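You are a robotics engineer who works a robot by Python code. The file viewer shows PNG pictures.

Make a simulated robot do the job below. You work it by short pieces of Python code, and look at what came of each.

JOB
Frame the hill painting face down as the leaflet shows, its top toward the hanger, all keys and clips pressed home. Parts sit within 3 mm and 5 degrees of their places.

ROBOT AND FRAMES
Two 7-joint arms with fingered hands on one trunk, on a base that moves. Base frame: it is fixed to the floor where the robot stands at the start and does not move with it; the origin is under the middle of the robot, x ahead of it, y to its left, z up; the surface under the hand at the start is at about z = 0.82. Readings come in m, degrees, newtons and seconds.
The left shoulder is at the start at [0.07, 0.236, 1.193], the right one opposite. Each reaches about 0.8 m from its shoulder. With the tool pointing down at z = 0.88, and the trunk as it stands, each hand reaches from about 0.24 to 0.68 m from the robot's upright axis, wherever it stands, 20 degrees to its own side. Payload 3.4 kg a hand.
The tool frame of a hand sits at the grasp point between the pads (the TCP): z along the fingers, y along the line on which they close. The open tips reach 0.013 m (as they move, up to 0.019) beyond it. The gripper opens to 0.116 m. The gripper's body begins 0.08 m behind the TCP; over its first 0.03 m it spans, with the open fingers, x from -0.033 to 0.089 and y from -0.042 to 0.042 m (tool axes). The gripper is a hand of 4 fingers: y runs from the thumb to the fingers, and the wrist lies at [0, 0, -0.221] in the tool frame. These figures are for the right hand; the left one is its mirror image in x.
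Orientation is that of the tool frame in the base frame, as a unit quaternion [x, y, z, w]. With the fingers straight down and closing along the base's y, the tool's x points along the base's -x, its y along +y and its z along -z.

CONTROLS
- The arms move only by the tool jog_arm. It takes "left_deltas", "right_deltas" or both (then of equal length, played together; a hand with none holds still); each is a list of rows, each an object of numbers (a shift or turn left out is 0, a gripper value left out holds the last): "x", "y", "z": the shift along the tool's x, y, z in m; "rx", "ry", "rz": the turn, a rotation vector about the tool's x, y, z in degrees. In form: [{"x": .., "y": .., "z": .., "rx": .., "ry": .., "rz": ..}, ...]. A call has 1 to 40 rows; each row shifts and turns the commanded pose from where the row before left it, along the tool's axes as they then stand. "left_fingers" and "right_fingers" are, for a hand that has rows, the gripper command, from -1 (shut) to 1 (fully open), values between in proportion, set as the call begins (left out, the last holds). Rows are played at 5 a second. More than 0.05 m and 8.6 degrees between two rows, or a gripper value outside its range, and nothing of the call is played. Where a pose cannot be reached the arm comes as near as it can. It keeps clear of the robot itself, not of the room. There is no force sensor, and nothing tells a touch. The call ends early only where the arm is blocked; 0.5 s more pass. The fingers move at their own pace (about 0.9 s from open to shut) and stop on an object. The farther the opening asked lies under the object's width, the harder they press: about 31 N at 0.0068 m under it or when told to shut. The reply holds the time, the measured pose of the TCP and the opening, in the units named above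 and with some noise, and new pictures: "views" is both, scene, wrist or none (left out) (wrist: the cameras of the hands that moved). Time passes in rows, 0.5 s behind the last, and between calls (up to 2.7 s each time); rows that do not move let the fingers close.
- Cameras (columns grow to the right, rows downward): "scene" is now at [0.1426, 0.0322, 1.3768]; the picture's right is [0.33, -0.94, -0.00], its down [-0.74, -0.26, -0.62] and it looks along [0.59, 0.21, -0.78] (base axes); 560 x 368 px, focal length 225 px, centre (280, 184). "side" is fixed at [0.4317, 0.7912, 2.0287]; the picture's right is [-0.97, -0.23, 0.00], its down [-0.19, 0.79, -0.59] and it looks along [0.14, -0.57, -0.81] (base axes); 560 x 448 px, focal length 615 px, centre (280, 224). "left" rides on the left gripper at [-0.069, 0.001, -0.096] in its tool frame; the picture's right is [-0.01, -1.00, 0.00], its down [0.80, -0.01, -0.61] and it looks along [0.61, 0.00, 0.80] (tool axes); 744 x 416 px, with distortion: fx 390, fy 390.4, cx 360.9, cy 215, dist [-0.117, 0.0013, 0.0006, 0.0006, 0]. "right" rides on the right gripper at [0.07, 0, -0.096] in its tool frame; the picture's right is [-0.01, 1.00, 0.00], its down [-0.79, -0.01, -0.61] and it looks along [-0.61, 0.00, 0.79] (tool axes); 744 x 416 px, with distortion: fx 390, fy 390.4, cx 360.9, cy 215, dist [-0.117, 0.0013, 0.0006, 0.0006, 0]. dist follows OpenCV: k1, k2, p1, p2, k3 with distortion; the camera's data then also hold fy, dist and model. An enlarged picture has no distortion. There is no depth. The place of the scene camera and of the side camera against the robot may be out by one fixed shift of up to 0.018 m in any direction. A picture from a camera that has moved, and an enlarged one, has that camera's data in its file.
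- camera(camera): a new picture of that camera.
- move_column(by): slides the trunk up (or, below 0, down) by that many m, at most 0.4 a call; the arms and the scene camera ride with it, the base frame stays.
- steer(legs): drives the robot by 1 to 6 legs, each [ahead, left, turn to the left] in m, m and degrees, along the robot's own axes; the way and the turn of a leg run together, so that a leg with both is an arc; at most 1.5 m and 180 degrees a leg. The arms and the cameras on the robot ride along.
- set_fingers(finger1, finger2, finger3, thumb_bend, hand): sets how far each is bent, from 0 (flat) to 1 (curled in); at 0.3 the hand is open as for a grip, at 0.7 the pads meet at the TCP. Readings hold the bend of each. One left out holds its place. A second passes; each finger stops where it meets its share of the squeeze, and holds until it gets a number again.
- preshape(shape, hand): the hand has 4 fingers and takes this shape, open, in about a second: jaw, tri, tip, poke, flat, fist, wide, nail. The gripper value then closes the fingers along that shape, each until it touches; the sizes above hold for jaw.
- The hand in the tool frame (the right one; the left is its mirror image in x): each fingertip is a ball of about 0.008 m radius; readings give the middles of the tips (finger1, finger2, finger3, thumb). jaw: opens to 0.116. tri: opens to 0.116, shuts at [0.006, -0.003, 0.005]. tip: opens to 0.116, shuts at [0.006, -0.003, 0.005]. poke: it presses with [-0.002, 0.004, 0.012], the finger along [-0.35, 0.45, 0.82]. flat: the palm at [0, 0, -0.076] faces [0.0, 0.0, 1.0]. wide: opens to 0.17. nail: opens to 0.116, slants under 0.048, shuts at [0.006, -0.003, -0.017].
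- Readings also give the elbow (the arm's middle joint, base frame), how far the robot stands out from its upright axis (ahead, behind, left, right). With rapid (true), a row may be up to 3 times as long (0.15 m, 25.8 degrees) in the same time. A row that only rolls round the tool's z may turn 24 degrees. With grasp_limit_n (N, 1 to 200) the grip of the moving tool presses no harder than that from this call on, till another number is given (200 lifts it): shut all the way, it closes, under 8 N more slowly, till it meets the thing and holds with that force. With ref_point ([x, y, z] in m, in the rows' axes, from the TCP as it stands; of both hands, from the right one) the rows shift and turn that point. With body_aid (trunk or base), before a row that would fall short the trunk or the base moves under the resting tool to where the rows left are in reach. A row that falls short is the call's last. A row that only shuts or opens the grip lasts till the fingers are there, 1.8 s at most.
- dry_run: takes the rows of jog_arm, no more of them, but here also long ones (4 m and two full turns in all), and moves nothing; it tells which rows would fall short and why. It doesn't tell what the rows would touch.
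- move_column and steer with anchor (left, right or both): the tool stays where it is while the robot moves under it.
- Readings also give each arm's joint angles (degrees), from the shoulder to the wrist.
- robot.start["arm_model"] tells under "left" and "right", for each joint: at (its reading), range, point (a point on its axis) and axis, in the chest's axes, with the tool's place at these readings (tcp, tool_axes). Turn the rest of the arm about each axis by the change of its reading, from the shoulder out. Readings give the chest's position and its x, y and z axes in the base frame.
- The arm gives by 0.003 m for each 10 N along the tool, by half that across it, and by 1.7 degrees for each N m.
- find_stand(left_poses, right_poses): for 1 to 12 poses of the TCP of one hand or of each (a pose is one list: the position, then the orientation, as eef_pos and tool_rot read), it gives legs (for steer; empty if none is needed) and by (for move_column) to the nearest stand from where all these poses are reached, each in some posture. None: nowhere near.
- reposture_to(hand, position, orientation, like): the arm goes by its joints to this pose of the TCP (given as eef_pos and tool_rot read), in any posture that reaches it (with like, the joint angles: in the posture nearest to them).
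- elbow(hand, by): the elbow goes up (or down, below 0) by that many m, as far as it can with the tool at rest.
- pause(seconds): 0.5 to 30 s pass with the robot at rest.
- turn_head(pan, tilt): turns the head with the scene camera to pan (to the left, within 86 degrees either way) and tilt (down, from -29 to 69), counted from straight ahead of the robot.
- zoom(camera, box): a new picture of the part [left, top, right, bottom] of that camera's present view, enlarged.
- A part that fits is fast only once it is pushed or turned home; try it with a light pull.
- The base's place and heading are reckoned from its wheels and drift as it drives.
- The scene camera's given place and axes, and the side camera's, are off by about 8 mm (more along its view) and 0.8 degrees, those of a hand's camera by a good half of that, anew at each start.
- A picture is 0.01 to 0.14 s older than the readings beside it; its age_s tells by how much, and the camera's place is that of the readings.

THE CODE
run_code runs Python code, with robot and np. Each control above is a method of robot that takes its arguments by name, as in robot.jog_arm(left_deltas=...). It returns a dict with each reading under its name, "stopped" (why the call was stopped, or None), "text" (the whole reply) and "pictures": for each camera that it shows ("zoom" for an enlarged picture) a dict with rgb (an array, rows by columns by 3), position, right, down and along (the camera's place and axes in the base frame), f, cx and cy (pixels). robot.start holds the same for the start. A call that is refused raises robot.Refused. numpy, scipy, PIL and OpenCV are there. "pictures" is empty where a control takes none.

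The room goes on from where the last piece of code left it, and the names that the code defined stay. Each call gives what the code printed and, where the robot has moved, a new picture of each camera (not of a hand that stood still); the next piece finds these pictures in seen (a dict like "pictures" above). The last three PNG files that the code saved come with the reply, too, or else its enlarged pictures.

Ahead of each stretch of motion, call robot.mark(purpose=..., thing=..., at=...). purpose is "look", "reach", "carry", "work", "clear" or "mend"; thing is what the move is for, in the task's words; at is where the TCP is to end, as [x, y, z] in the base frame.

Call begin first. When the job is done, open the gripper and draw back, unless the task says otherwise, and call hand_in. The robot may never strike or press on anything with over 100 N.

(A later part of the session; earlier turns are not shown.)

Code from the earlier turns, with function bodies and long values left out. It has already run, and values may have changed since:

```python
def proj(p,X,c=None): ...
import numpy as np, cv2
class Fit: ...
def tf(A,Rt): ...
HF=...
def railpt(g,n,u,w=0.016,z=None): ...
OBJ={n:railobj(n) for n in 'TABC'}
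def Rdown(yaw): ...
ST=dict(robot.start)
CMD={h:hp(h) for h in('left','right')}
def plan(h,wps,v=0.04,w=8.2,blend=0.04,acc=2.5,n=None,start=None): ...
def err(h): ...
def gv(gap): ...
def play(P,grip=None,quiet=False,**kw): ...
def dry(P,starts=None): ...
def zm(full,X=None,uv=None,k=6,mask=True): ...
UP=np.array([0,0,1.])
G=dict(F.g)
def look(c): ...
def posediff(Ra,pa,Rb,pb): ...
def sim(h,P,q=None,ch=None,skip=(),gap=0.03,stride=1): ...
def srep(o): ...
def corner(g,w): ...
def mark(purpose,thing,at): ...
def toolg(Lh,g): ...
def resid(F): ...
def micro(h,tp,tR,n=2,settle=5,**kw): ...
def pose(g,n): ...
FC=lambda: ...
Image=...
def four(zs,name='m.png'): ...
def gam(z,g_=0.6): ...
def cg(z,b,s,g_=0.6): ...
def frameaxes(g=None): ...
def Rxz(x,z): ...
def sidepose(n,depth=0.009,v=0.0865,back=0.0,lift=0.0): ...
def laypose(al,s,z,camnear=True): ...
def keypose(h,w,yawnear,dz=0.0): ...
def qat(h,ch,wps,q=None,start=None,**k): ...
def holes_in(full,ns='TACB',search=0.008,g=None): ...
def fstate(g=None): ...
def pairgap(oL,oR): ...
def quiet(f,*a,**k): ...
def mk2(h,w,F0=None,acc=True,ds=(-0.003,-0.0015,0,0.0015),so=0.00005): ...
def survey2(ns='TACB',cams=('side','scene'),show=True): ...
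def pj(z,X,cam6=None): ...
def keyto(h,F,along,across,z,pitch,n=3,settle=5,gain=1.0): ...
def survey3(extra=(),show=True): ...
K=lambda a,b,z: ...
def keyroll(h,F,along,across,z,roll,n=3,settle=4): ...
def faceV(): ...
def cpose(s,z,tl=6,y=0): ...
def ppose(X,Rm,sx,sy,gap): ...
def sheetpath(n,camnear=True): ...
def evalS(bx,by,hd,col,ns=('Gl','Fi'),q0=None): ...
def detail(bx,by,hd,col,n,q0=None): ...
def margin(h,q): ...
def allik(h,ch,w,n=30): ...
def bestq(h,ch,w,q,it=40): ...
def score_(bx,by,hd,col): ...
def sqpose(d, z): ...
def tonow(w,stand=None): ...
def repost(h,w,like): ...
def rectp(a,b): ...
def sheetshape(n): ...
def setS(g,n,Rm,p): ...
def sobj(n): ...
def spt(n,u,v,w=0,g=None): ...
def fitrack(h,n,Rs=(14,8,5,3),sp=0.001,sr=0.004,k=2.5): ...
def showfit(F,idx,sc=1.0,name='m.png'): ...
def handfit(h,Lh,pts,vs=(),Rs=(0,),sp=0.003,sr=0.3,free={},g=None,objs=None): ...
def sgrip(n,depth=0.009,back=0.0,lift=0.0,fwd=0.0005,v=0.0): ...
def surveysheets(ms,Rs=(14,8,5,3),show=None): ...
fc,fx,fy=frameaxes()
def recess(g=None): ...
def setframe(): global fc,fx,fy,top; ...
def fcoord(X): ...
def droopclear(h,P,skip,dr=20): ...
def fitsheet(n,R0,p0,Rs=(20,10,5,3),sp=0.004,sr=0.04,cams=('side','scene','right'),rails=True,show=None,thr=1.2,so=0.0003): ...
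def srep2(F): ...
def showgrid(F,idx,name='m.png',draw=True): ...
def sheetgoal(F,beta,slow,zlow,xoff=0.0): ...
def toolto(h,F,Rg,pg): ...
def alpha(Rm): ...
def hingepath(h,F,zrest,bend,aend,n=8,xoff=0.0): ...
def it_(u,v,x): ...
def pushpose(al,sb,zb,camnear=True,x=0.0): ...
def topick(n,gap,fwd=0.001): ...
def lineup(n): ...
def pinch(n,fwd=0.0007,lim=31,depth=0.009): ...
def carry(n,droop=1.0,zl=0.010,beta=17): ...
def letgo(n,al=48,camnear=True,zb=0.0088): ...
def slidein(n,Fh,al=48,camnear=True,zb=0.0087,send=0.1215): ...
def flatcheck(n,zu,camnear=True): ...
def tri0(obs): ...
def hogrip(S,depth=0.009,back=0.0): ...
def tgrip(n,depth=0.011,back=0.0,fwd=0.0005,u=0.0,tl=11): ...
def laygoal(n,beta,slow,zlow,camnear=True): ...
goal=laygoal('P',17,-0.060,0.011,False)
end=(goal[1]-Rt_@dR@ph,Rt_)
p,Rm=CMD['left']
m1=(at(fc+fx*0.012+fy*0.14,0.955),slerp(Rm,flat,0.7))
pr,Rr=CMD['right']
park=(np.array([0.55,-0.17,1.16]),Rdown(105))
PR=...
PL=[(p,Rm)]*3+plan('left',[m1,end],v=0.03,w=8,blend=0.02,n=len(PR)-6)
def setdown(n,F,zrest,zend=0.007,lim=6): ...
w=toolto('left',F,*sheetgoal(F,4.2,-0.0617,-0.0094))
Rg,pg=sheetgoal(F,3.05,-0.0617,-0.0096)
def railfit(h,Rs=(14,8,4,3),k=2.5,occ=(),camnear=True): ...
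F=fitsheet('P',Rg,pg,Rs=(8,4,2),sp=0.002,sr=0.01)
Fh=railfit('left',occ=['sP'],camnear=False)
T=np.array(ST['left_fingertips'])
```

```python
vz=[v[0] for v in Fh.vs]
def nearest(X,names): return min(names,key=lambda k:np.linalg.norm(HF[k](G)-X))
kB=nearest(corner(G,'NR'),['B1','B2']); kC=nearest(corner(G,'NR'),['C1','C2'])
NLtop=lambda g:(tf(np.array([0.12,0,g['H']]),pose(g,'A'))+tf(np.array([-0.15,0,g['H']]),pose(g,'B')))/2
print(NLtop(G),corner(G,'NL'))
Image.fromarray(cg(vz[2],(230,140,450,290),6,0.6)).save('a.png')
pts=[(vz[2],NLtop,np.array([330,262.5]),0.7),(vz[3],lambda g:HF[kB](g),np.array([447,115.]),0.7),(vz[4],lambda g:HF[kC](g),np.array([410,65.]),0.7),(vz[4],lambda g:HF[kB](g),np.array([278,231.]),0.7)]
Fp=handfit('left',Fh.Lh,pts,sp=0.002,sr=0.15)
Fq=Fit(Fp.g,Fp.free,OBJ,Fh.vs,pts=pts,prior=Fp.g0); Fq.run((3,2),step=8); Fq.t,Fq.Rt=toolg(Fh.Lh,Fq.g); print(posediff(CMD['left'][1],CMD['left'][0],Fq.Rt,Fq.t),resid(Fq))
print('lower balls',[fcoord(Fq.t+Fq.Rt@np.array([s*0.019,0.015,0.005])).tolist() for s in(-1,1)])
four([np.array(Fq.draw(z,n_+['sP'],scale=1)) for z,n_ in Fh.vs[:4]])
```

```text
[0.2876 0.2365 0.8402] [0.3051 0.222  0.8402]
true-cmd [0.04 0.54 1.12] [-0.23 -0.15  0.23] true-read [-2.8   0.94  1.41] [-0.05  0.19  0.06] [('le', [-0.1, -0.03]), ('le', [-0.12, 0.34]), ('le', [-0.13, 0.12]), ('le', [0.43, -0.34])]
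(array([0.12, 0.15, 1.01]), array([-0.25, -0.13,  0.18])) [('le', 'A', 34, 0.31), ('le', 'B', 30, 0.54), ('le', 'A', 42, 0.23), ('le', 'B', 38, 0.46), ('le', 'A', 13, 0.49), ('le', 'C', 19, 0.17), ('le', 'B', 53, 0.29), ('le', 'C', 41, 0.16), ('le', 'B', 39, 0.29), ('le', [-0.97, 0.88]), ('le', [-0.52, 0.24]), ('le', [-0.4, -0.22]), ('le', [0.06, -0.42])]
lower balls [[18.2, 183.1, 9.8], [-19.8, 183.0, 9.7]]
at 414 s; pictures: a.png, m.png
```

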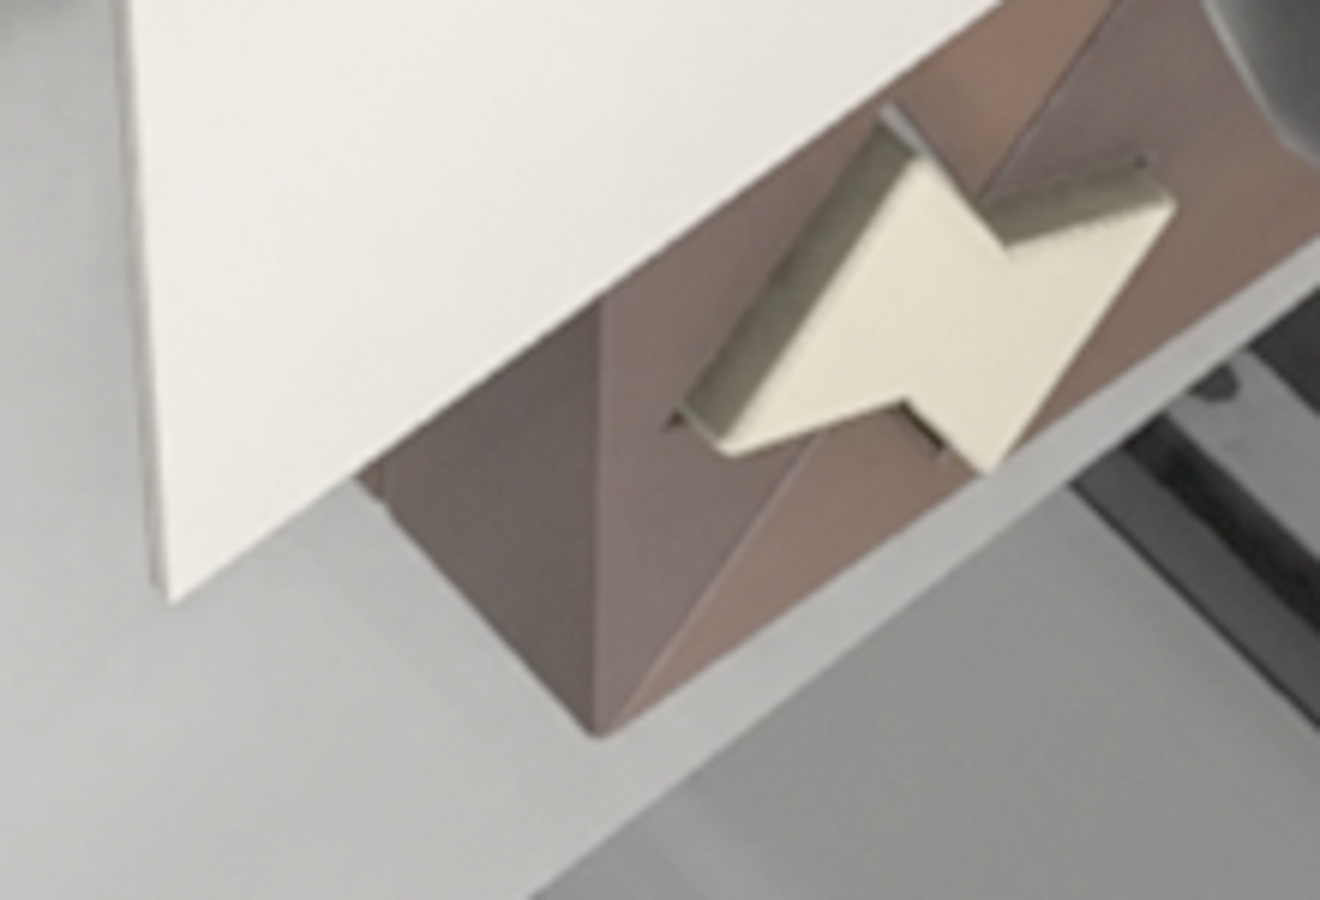

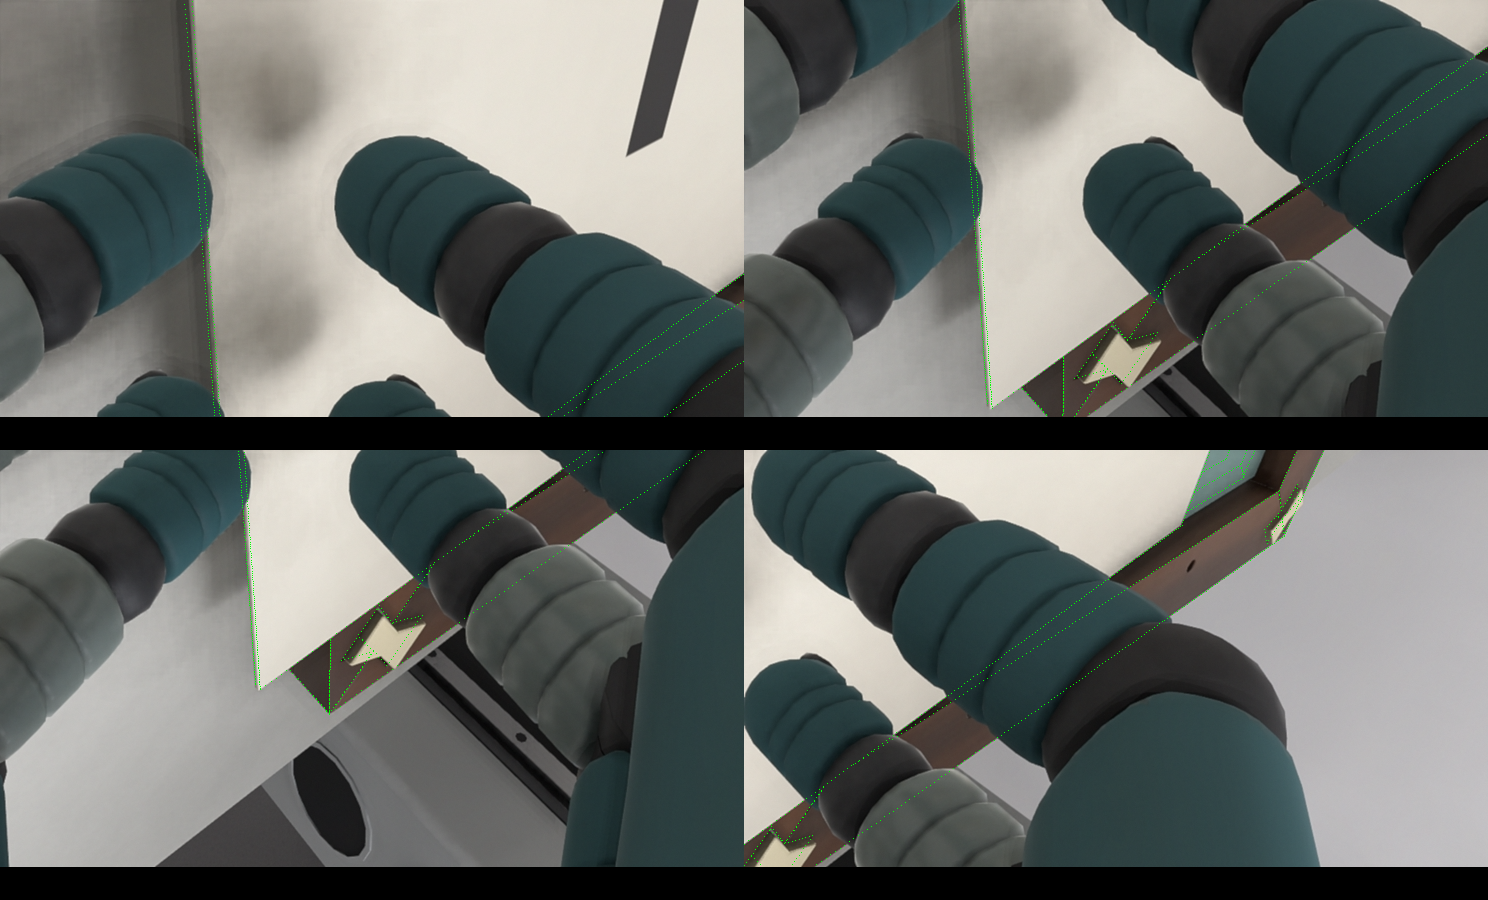

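```python
print(dry({'left':[pushpose(51,0.1205,0.0083,False)]}))
slidein('P',Fq,al=51,camnear=False,zb=0.0083,send=0.1208); F=flatcheck('P',-0.0096,False); showgrid(F,[0,1,2,3,4,5,6,7,8],draw=False)
```

```text
every row is in reach
(array([ 1.4437,  1.5943, -1.3976]), array([0.3157, 0.0354, 0.1585])) [[-0.0183, 0.0157, 0.0049], [0.0192, 0.0159, 0.0061], [0.0194, -0.0155, 0.0052], [-0.0191, -0.0149, 0.0044]] [-47.9, 31.9, 16.2, 137.2, 69.7, -76.3, 107.7]
{'FR': [85.7, -114.8, -9.9], 'NR': [-87.3, -114.7, -10.2], 'FL': [85.8, 118.2, -9.9], 'NL': [-87.2, 118.3, -10.2]} slope 0.0 yaw -0.04 roll 0.09
   [('si', 17, 1.3), ('si', 8, 1.81), ('si', 19, 1.76), ('si', 18, 1.43), ('sc', 54, 0.28), ('sc', 12, 0.5), ('sc', 42, 0.2), ('sc', 20, 0.71), ('ri', 6, 1.07), ('ri', 18, 0.99), ('ri', 3, 0.58), ('ri', 28, 0.55)]
at 416 s; pictures: scene, left, side, t.png, m.png
```

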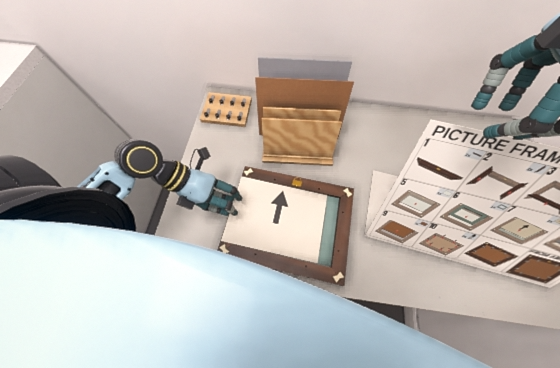

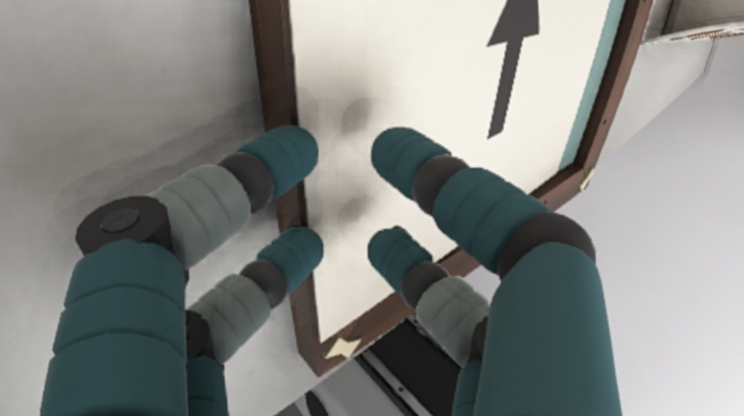

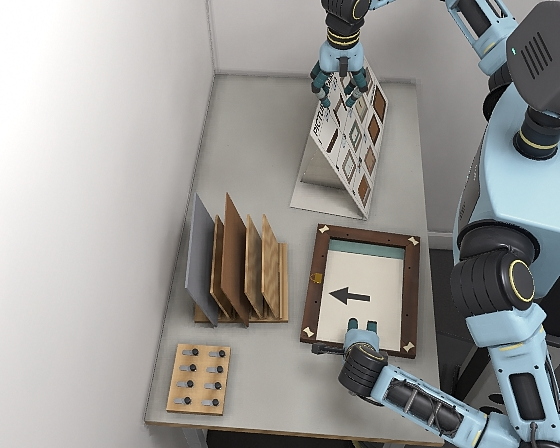

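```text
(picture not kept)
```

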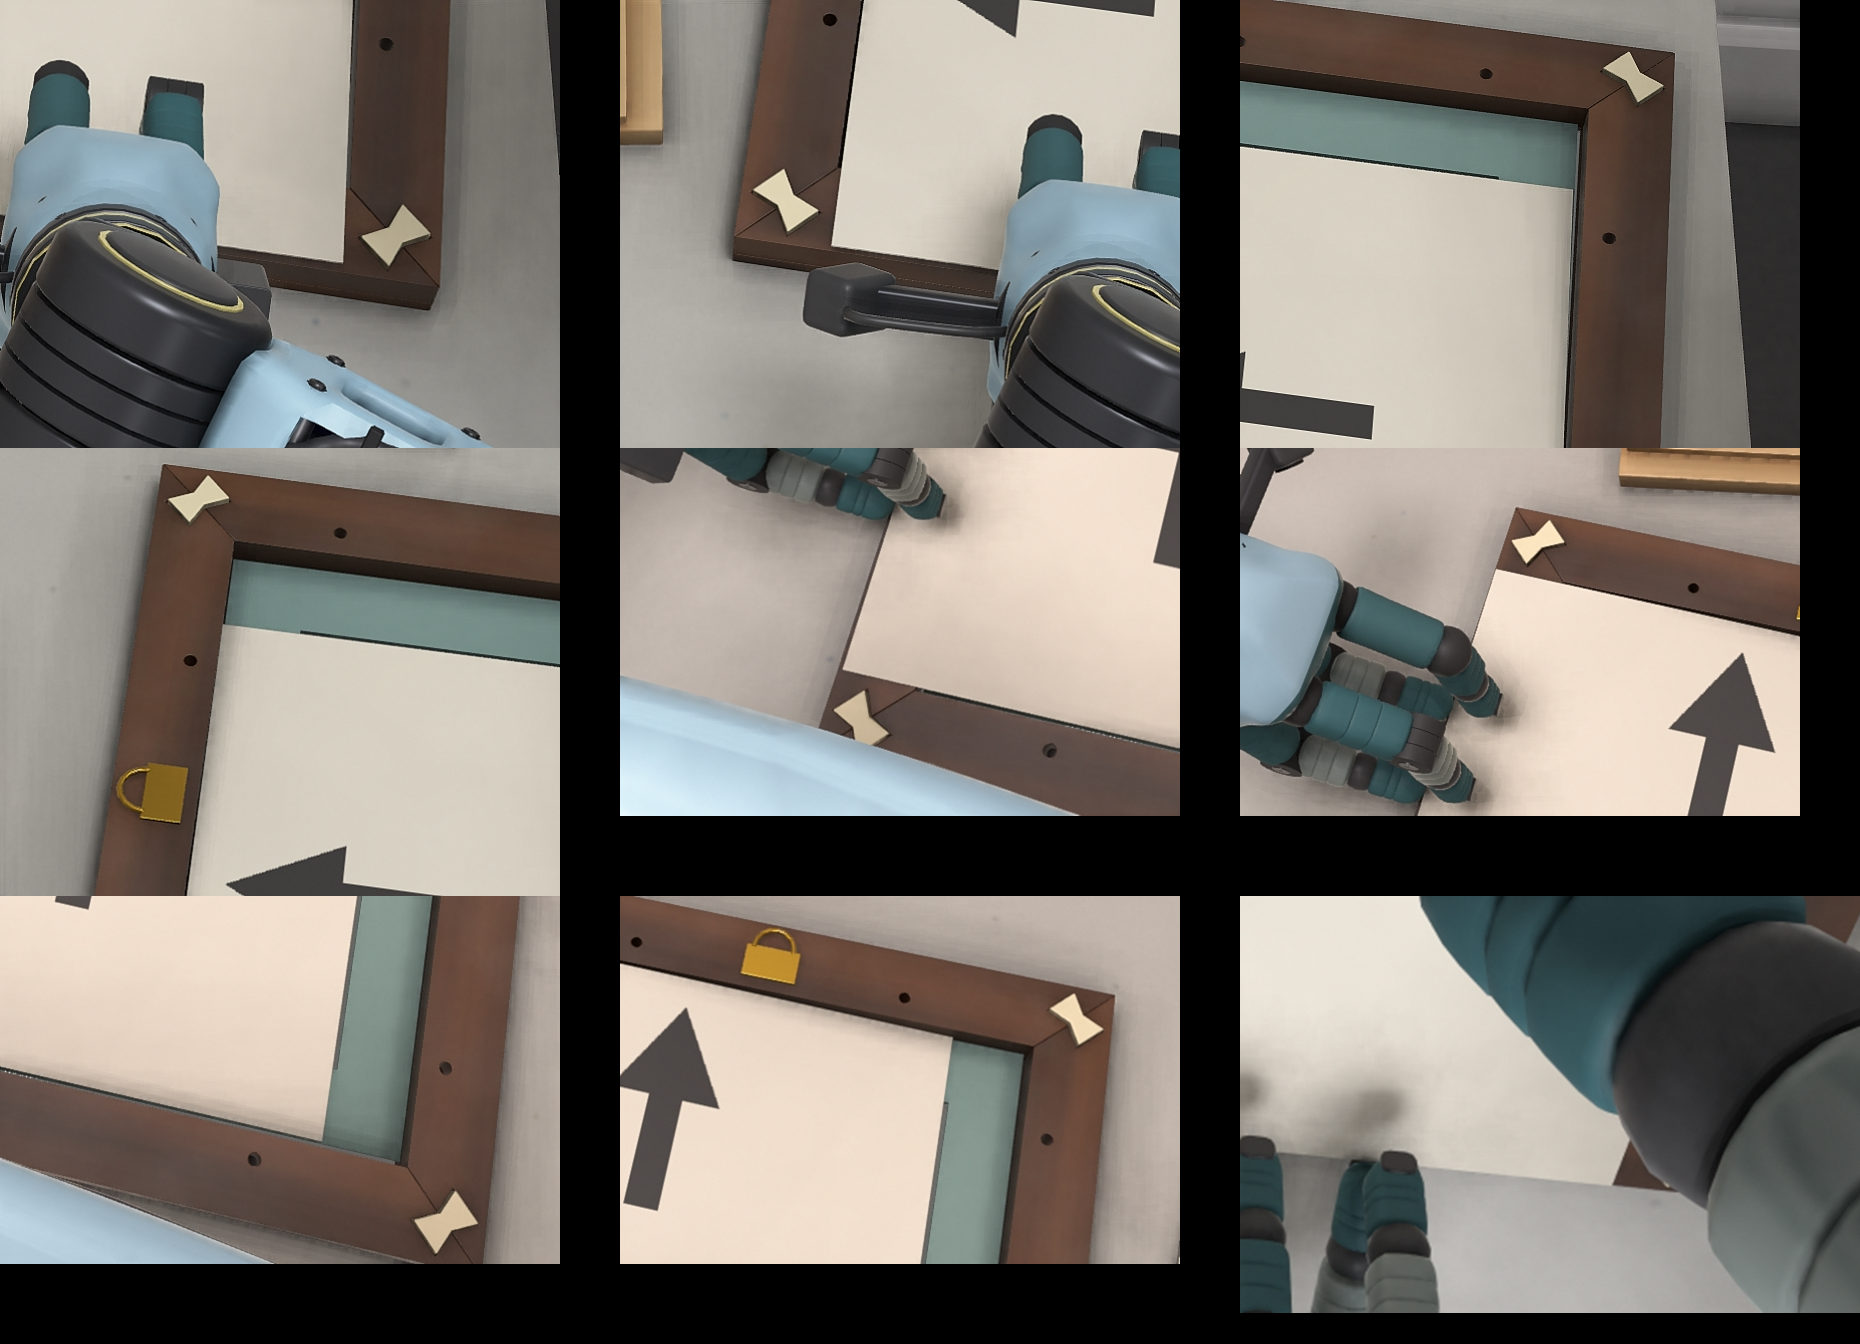

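```python
Gb=dict(G); d_=-fy*0.029
for n in 'TACB': G[n+'x']+=d_[0]; G[n+'y']+=d_[1]
survey2(); survey2(show=False); setframe()
print('moved',((fc-np.array([0.4192,0.0964,0.8402]))*1000).round(1))
Rg,pg=laygoal('P',2.7,-0.085,-0.0096,False); F=fitsheet('P',Rg,pg,Rs=(14,8,4,2),sp=0.003,sr=0.01); setS(G,'P',F.R,F.p)
Lh=look('left'); z1=zm(Lh,NLtop(G),k=3,mask=False); z2=zm(Lh,railpt(G,'A',0.0,0.0),k=3,mask=False); z3=zm(Lh,corner(G,'NR'),k=3,mask=False)
four([gam(z1),gam(z2),gam(z3),zm(look('side'),corner(G,'NR')-fy*0.04,k=3,mask=False)])
print(proj(z1,NLtop(G)),proj(z3,HF[kB](G)),proj(z3,HF[kC](G)))
```

```text
['siT1', 'siT2', 'siC1', 'siC2', 'siB1', 'siB2', 'scT1', 'scT2', 'scC1', 'scB1', 'scB2'] rms mm 0.07 moved [ 1.05 -2.99 -0.22  0.    0.    0.    1.01 -2.26  0.08  1.26 -2.18 -0.06]
angles T,A,C,B 4.36 4.57 4.47 4.37
{'FL': (3.34, -0.85), 'FR': (0.01, -0.22), 'NL': (0.77, 2.59), 'NR': (0.26, 0.13)}
   A ends off (along T, inward) [[3.0, 1.8], [2.1, 1.8]]
   C ends off (along T, inward) [[-0.3, 0.1], [0.2, 0.1]]
   B ends off (along T, inward) [[-0.2, 0.5], [-0.2, 0.4]]
recess {'FL': [88.2, 119.6], 'FR': [88.2, -119.2], 'NL': [-88.2, 119.0], 'NR': [-88.2, -119.5]} [0.4225 0.0664 0.8402]
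moved [  3.3 -30.   -0. ]
{'FR': [88.1, -85.4, -11.4], 'NR': [-84.9, -86.8, -10.8], 'FL': [86.3, 147.2, 2.4], 'NL': [-86.7, 145.8, 2.9]} slope 3.4 yaw 0.44 roll -0.19
   [('si', 45, 0.54), ('si', 49, 0.42), ('si', 20, 0.45), ('si', 20, 0.25), ('sc', 28, 0.62), ('sc', 26, 0.35), ('sc', 22, 0.34), ('sc', 44, 0.23), ('ri', 22, 0.16), ('ri', 52, 0.25), ('ri', 9, 0.78), ('ri', 27, 1.03)]
[[378.8259 303.4902]] [[217.5002 282.9103]] [[390.0707  70.8118]]
at 416 s; pictures: t.png, m.png
```

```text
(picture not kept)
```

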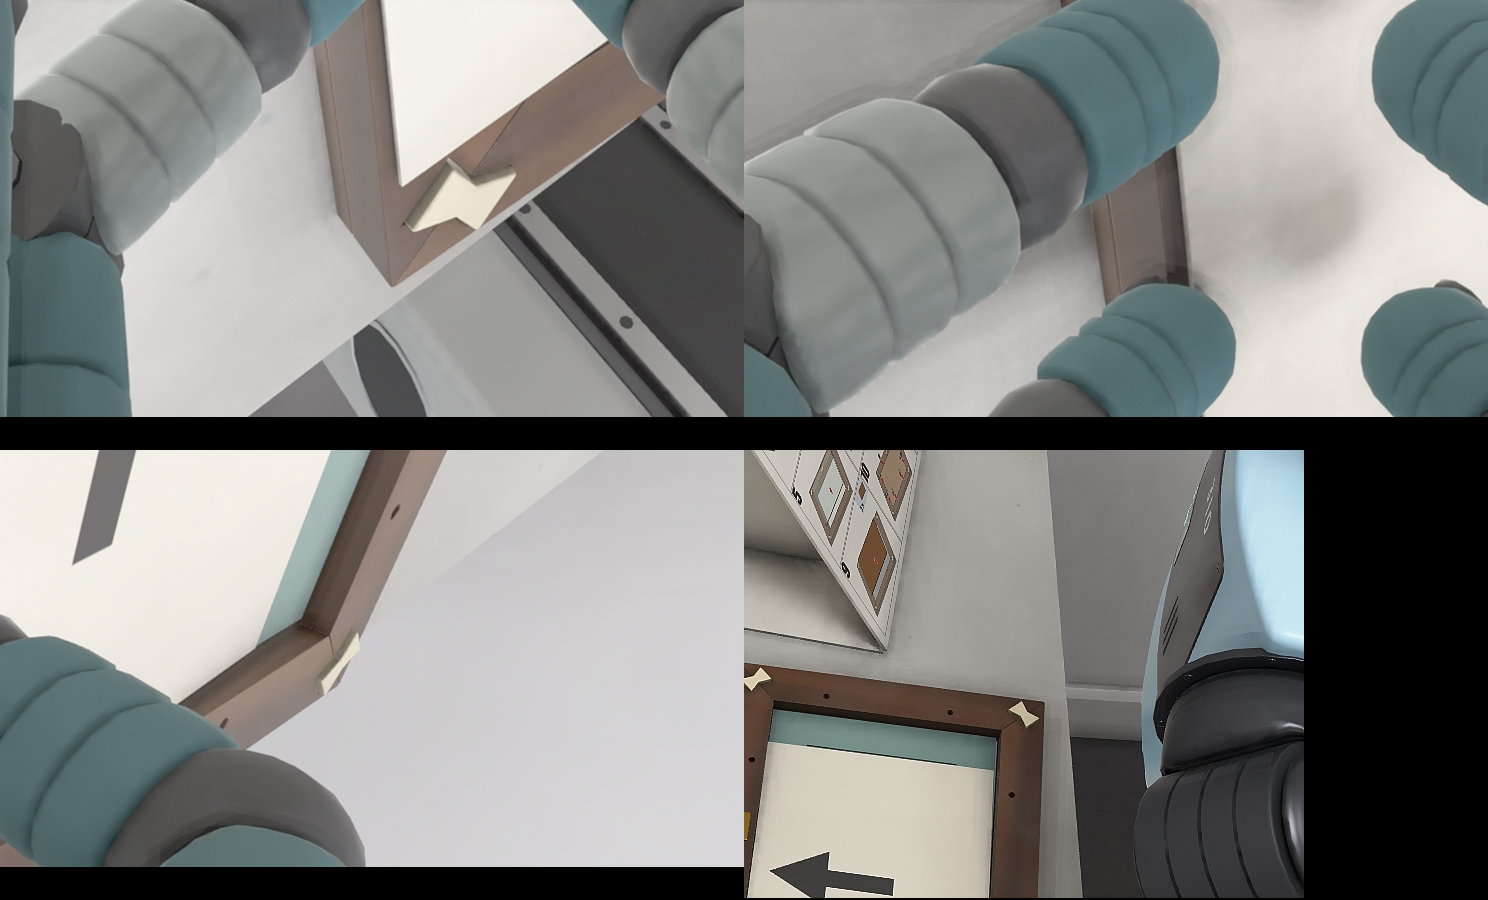

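```python
RT,pT=pose(G,'T'); RB,pB=pose(G,'B'); a=tf(np.array([0.15,0,0]),(RT,pT)); b=tf(np.array([-0.15,0,0]),(RB,pB)); m=(a+b)/2; G['Ax'],G['Ay']=m[0],m[1]; G['At']=np.arctan2((b-a)[1],(b-a)[0])%(2*np.pi)
fstate(); setframe()
pts=[(z1,NLtop,np.array([394,286.]),0.7),(z3,lambda g:HF[kB](g),np.array([224,273.]),0.8),(z3,lambda g:HF[kC](g),np.array([395,61.]),0.7)]
Fp=handfit('left',Lh,pts,sp=0.002,sr=0.12)
vs=[(zm(Lh,X,k=3),list('TACB')) for X in(NLtop(G),railpt(G,'A',0.04,0.0),corner(G,'NR'))]
for z,_ in vs: z['occ']=['sP']
Fq=Fit(Fp.g,Fp.free,OBJ,vs,pts=pts,prior=Fp.g0); Fq.run((4,3,2),step=8); Fq.t,Fq.Rt=toolg(Lh,Fq.g); print(posediff(CMD['left'][1],CMD['left'][0],Fq.Rt,Fq.t),resid(Fq))
print('lower balls',[fcoord(Fq.t+Fq.Rt@np.array([s*0.019,0.0155,0.005])).tolist() for s in(-1,1)])
zz=zm(Lh,Fq.t+Fq.Rt@[0.019,0.0155,0.012],k=6,mask=False); zs_=zm(look('scene'),Fq.t+Fq.Rt@[0.0,0.0155,0.012],k=6,mask=False)
four([np.array(Fq.draw(z,n_+['sP'],scale=1)) for z,n_ in vs[:2]]+[gam(zz),cg(zs_,(190,110,370,260),3,0.7)])
```

```text
angles T,A,C,B 4.37 4.42 4.47 4.39
{'FL': (0.15, 0.17), 'FR': (0.06, -0.17), 'NL': (0.19, -0.17), 'NR': (0.19, 0.1)}
   A ends off (along T, inward) [[-0.0, 0.2], [-0.2, 0.2]]
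   C ends off (along T, inward) [[-0.3, 0.1], [0.1, 0.1]]
   B ends off (along T, inward) [[-0.2, 0.5], [-0.2, 0.4]]
recess {'FL': [88.2, 118.1], 'FR': [88.2, -117.9], 'NL': [-88.2, 117.9], 'NR': [-88.2, -118.1]} [0.4226 0.0651 0.8402]
true-cmd [-0.17  1.94 -0.86] [0.21 0.05 0.19] true-read [-1.61  0.35  0.53] [-0.11  0.01  0.03] [('le', [-0.04, -0.16]), ('le', [-0.59, 0.52]), ('le', [0.47, -0.09])]
(array([-0.31,  1.41, -0.8 ]), array([ 0.22, -0.01,  0.17])) [('le', 'A', 78, 0.61), ('le', 'B', 48, 0.77), ('le', 'A', 55, 0.56), ('le', 'B', 21, 0.67), ('le', 'C', 43, 0.18), ('le', 'B', 30, 0.13), ('le', [-2.03, 1.14]), ('le', [-1.04, 0.62]), ('le', [0.11, -0.38])]
lower balls [[17.5, 154.3, 7.2], [-20.5, 154.1, 7.2]]
at 416 s; pictures: t.png, m.png
```

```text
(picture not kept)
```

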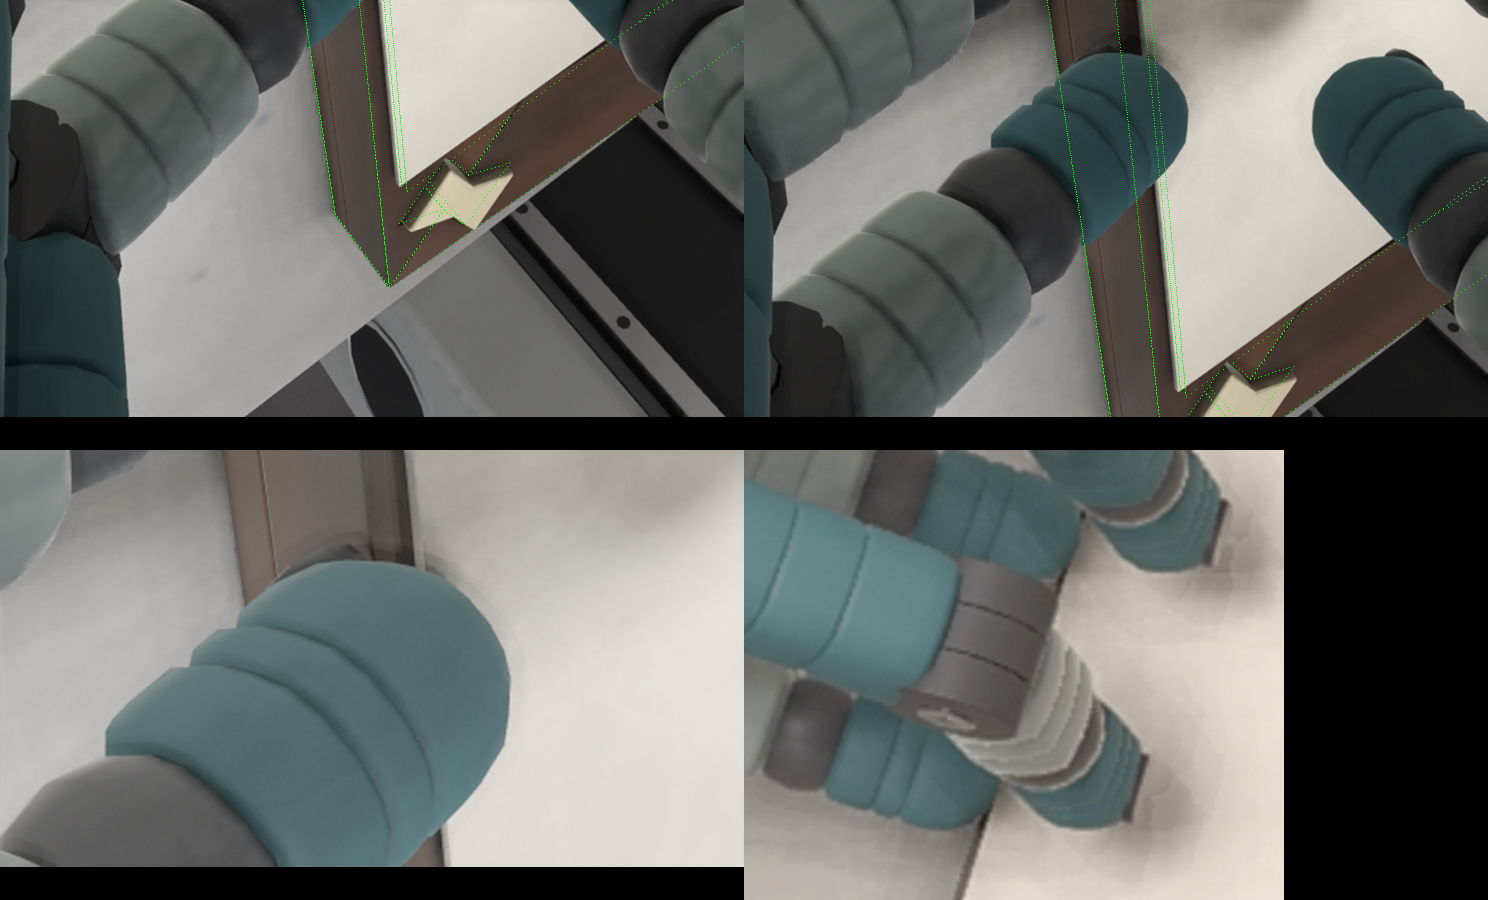

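```python
CMD['left']=(Fq.t-fy*0.0008,Fq.Rt)   # the rail held the hand back by a little
x0=-0.001; pp=lambda a,s,z:pushpose(a,s,z,False,x=x0)
P=[pp(49,0.156,0.0085),pp(45,0.1565,0.0097),pp(42,0.154,0.0096),pp(42,0.148,0.0092),pp(42,0.142,0.0087)]
Pe=plan('left',[pp(42,0.1212,0.0084)],v=0.008,start=P[-1]); print(dry({'left':P+Pe}),srep(sim('left',P+Pe,gap=0.002)))
mark('mend','hill painting (slide into the frame)',Pe[-1][0].tolist())
play({'left':P},quiet=True); print(err('left'),ST['left_joint angles'])
survey2(ns='TCB',show=False); print(((FC()-fc)*1000).round(1),[round((G[n+'y'])*1000,1) for n in 'TCB'])
Lh=look('left'); t,Rt=CMD['left']; z1=zm(Lh,NLtop(G),k=3,mask=False); zz=zm(Lh,t+Rt@[0.019,0.0155,0.012],k=6,mask=False)
four([gam(z1),gam(zz),zm(look('scene'),t,k=6,mask=False),zm(look('side'),corner(G,'NR')+fy*0.02+fx*0.05,k=6,mask=False)])
```

```text
every row is in reach ({'e': 0.0, 'lim': 8.174, 'table': 0.019}, [-46.0, 29.0, 13.0, 134.0, 76.0, -74.0, 102.0])
(array([ 1.2844, -0.6549, -1.3649]), array([ 0.05  ,  0.0513, -0.3172])) [-47.3, 29.5, 17.0, 132.0, 79.5, -75.6, 98.9]
[ 0.3 -0.4  0. ] [np.float64(73.9), np.float64(-84.9), np.float64(55.4)]
at 417 s; pictures: scene, left, side, t.png, m.png
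```

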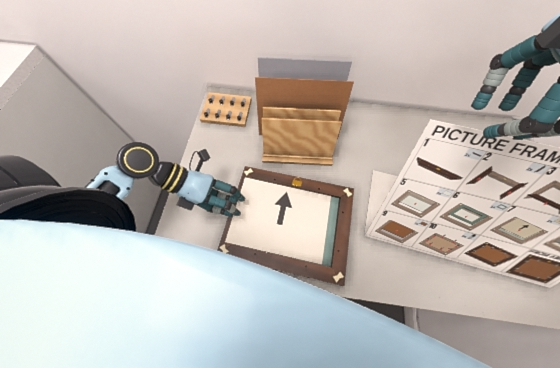

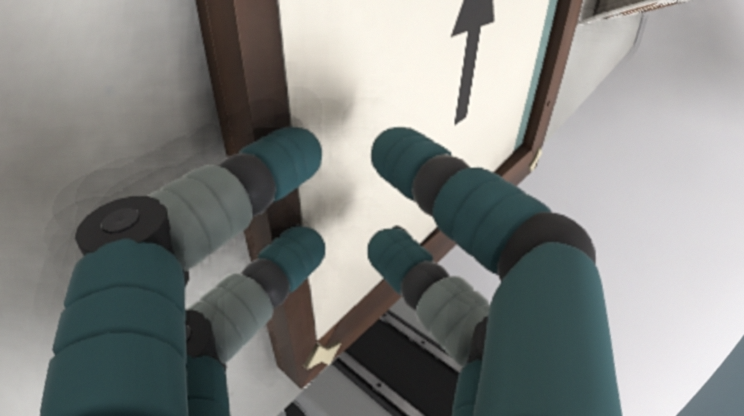

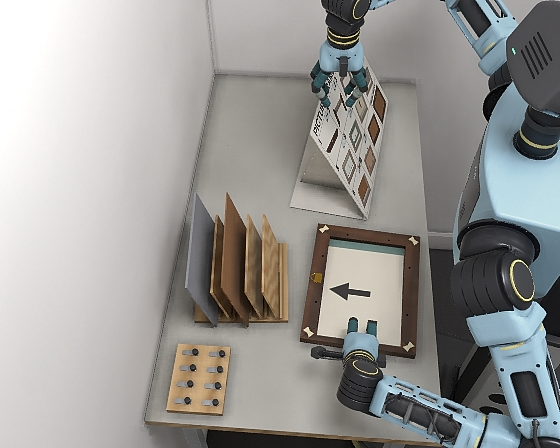

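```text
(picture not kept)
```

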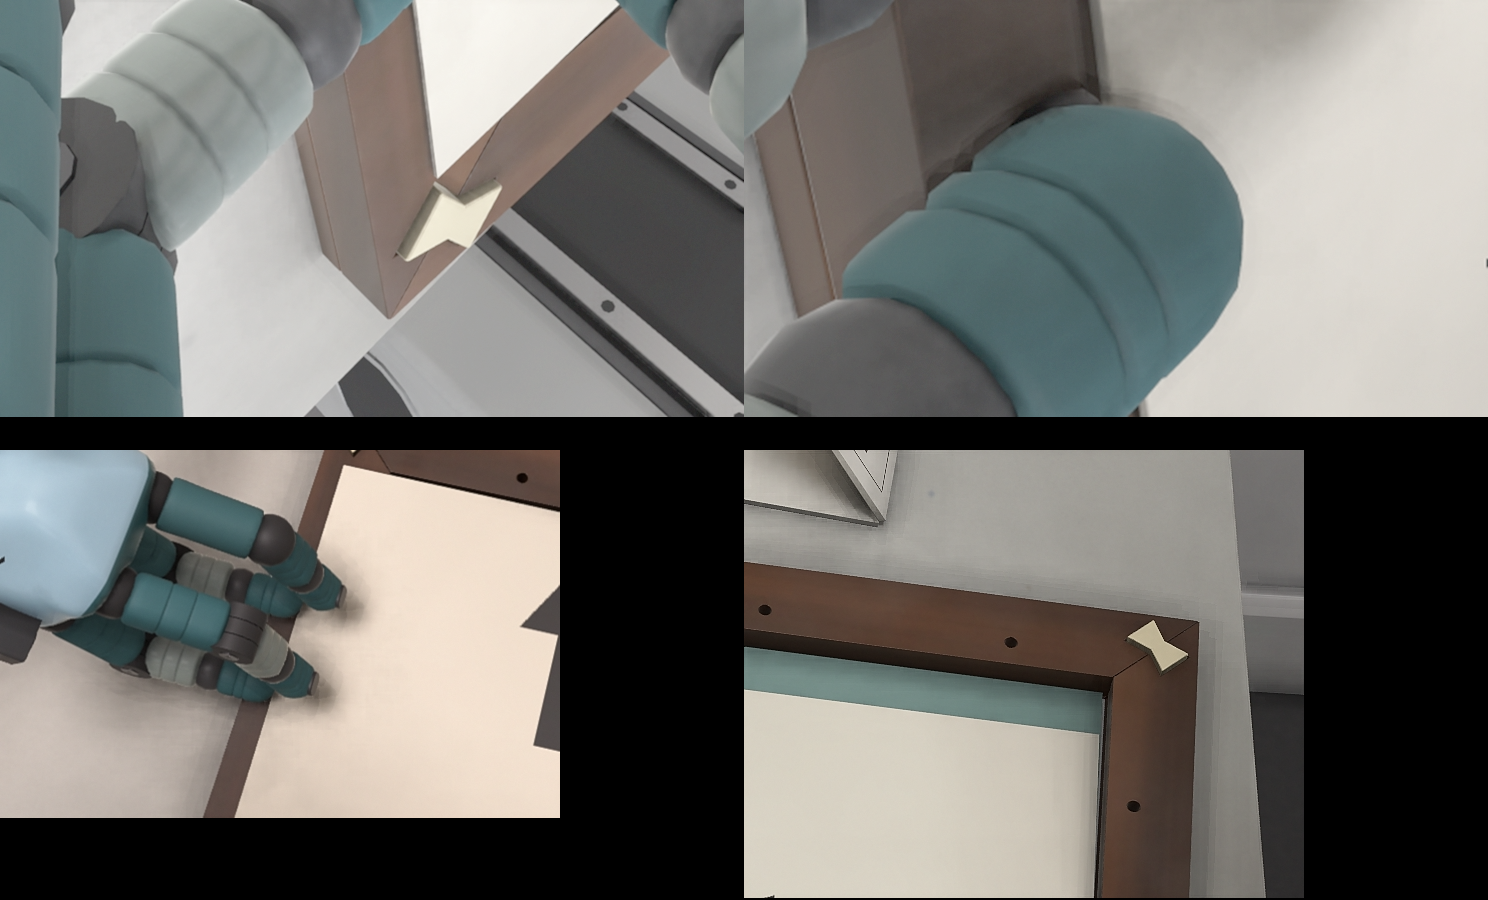

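```python
mark('work','hill painting (slide into the frame)',Pe[-1][0].tolist())
play({'left':Pe},quiet=True); print(err('left'),ST['left_joint angles'])
survey2(); setframe(); F=flatcheck('P',-0.0096,False)
```

```text
(array([ 2.6041,  0.355 , -1.4649]), array([ 0.0519, -0.0068, -0.1661])) [-45.5, 29.1, 12.7, 133.4, 75.8, -74.2, 102.1]
['siT1', 'siT2', 'siA1', 'siA2', 'siC1', 'siC2', 'siB1', 'siB2', 'scT1', 'scT2', 'scA1', 'scC1', 'scC2', 'scB1', 'scB2'] rms mm 0.06 moved [ 0.02 -0.06  0.   -0.02 -0.57 -0.05  0.01  0.   -0.07  0.03 -0.03  0.04]
angles T,A,C,B 4.38 4.37 4.4 4.38
{'FL': (0.16, 0.36), 'FR': (0.16, -0.19), 'NL': (0.05, -0.05), 'NR': (0.1, 0.18)}
   A ends off (along T, inward) [[-0.1, 0.4], [-0.1, 0.4]]
   C ends off (along T, inward) [[-0.0, 0.2], [0.0, 0.2]]
   B ends off (along T, inward) [[-0.1, 0.4], [-0.1, 0.4]]
recess {'FL': [88.2, 117.9], 'FR': [88.2, -117.9], 'NL': [-88.2, 118.0], 'NR': [-88.2, -118.0]} [0.4227 0.0646 0.8402]
{'FR': [88.0, -114.0, -9.9], 'NR': [-85.0, -115.3, -9.6], 'FL': [86.3, 119.0, -9.5], 'NL': [-86.7, 117.7, -9.2]} slope 0.1 yaw 0.42 roll -0.09
   [('si', 15, 1.37), ('si', 16, 0.11), ('si', 44, 0.15), ('si', 47, 0.28), ('sc', 50, 0.23), ('sc', 6, 0.5), ('sc', 62, 0.24), ('sc', 37, 0.26), ('ri', 5, 1.65), ('ri', 29, 1.89), ('ri', 2, 1.6), ('ri', 6, 0.32)]
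at 419 s; pictures: scene, left, side, t.png, m.png
```

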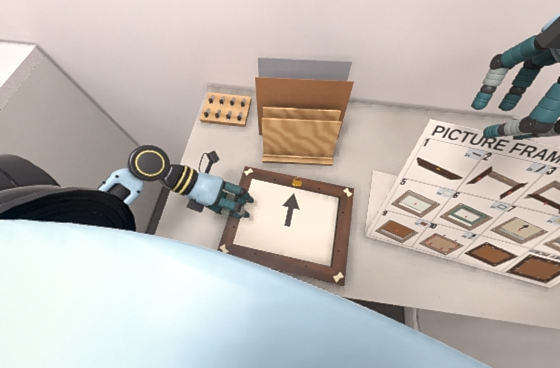

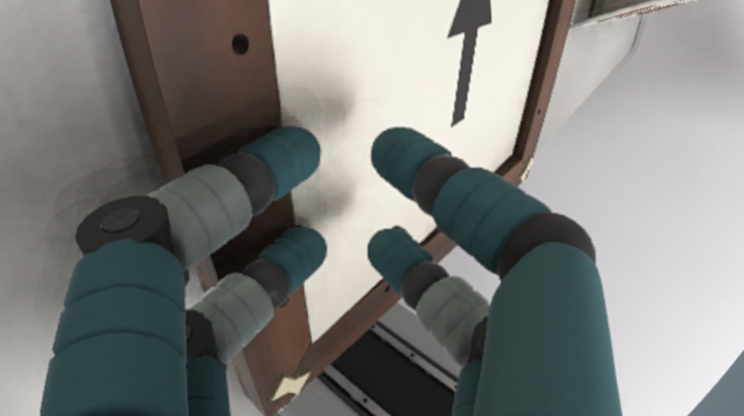

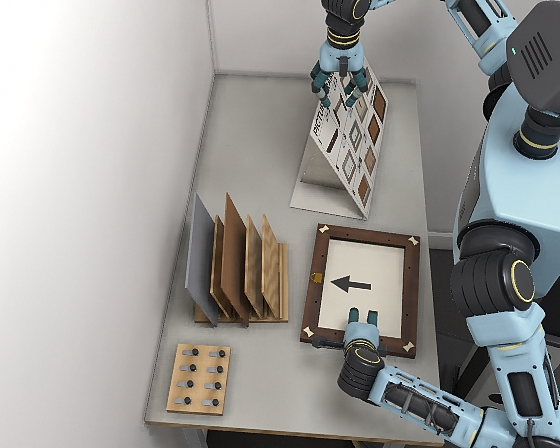

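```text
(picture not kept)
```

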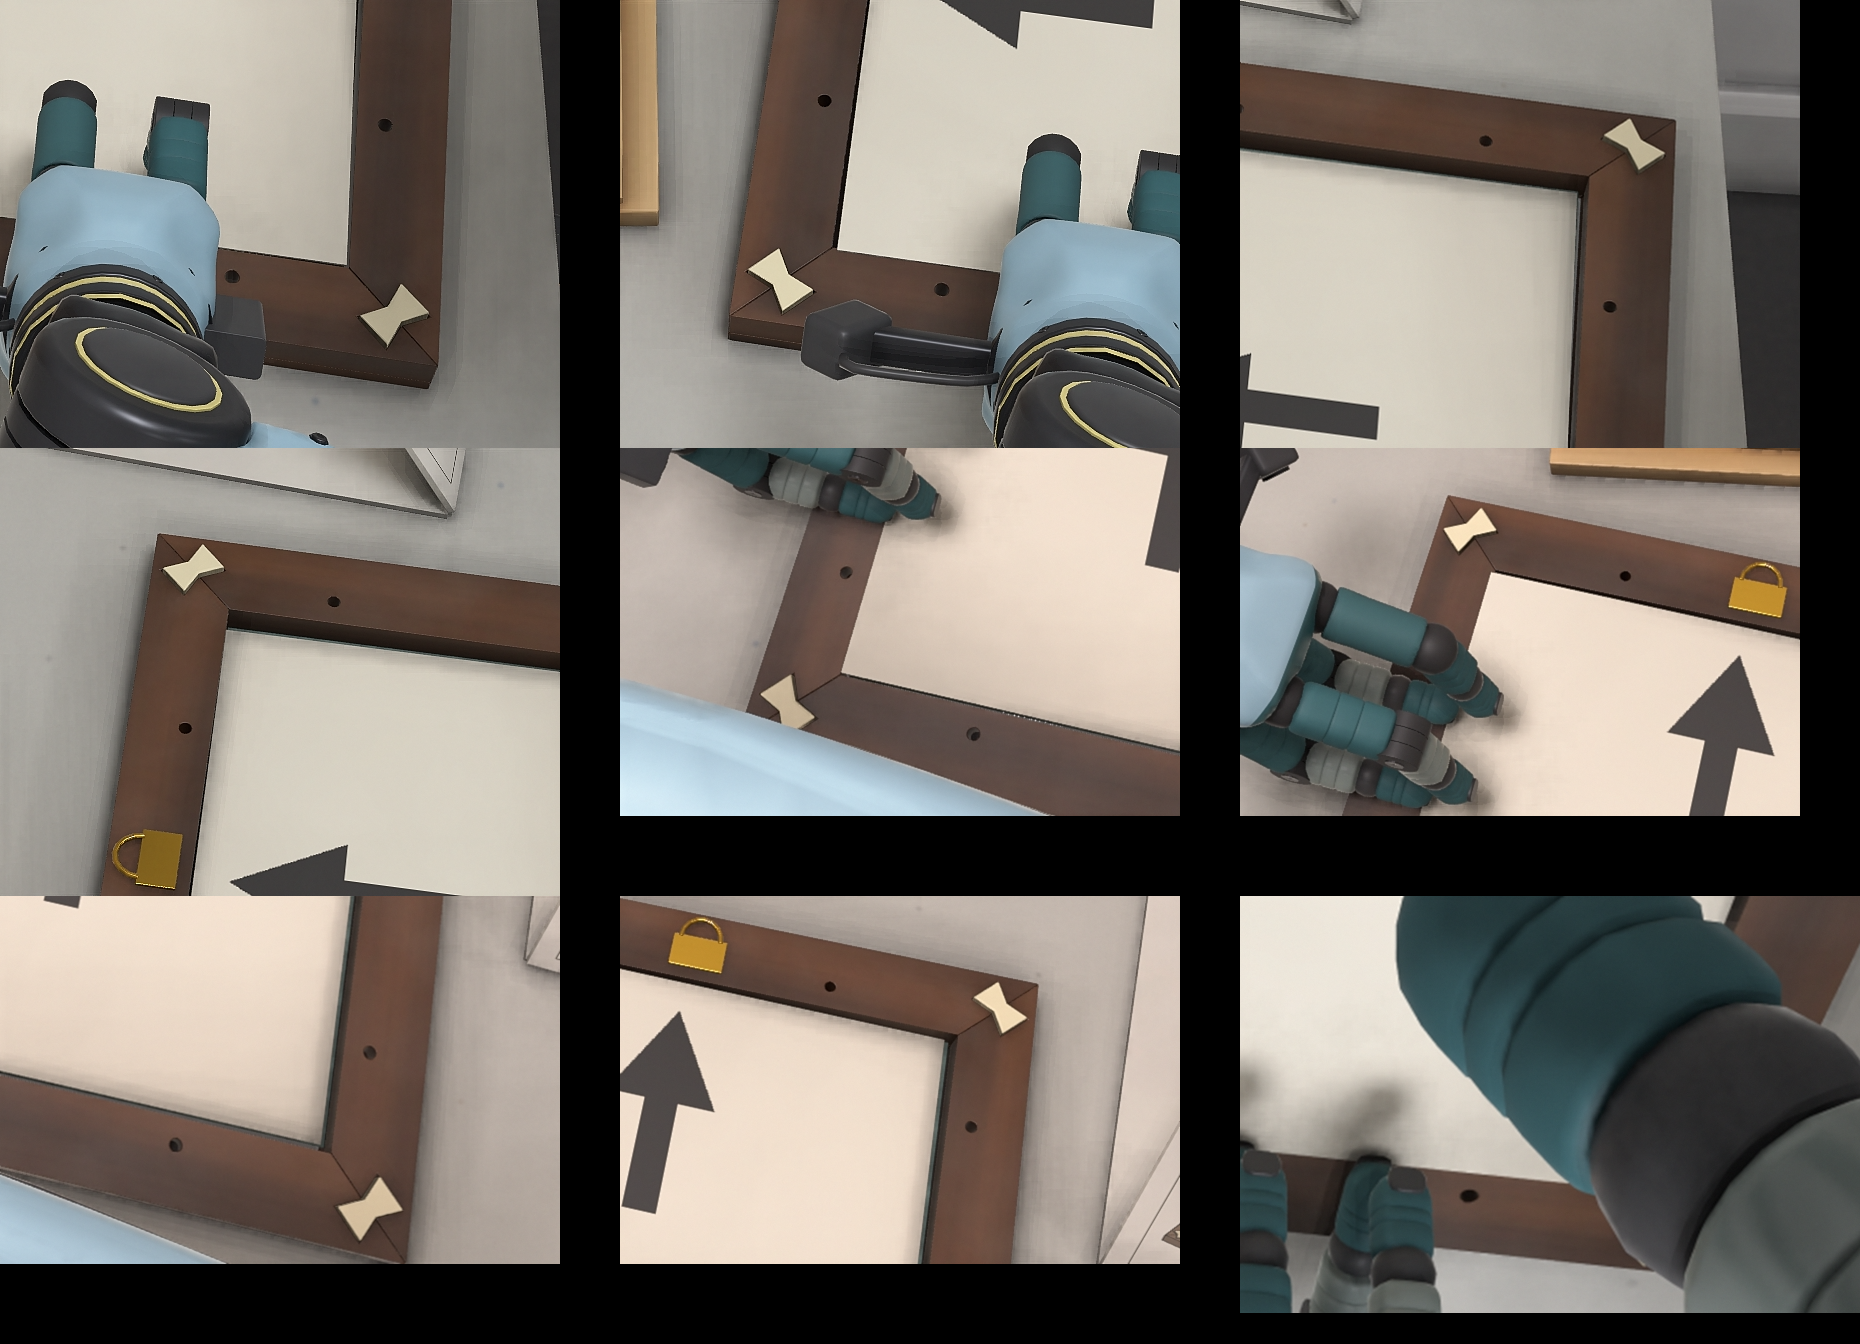

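```python
p,Rm=CMD['left']; micro('left',p-fy*0.002,Rm,n=1,settle=1); print(err('left'),ST['left_fingertips'])
survey2(); setframe(); F=flatcheck('P',-0.0096,False)
```

```text
step [ 0.15 -1.99  0.  ] 0.0
(array([ 1.529 ,  0.0581, -1.8649]), array([ 0.0519, -0.0068, -0.1661])) [[-0.0191, 0.0144, 0.0051], [0.0188, 0.0145, 0.0049], [0.0194, -0.0155, 0.0052], [-0.0191, -0.0149, 0.0044]]
['siT1', 'siT2', 'siA1', 'siA2', 'siC1', 'siC2', 'siB1', 'siB2', 'scT1', 'scT2', 'scA1', 'scC1', 'scB1', 'scB2'] rms mm 0.06 moved [-0.02 -0.   -0.01  0.01  0.   -0.01  0.03 -0.01  0.04  0.    0.   -0.01]
angles T,A,C,B 4.37 4.36 4.44 4.37
{'FL': (0.15, 0.37), 'FR': (0.08, -0.2), 'NL': (0.05, -0.04), 'NR': (0.18, 0.14)}
   A ends off (along T, inward) [[-0.2, 0.4], [-0.1, 0.4]]
   C ends off (along T, inward) [[-0.2, 0.2], [0.1, 0.2]]
   B ends off (along T, inward) [[-0.1, 0.4], [-0.1, 0.4]]
recess {'FL': [88.2, 117.9], 'FR': [88.2, -117.8], 'NL': [-88.2, 118.0], 'NR': [-88.2, -118.1]} [0.4227 0.0646 0.8402]
{'FR': [87.9, -115.2, -10.2], 'NR': [-85.1, -116.5, -10.2], 'FL': [86.2, 117.8, -9.3], 'NL': [-86.8, 116.5, -9.3]} slope 0.2 yaw 0.41 roll 0.01
   [('si', 14, 1.23), ('si', 17, 0.15), ('si', 44, 0.22), ('si', 47, 0.23), ('sc', 54, 0.25), ('sc', 12, 0.68), ('sc', 62, 0.22), ('sc', 36, 0.21), ('ri', 5, 0.78), ('ri', 30, 2.13), ('ri', 1, 1.3), ('ri', 5, 0.89)]
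at 419 s; pictures: scene, side, t.png, m.png
```

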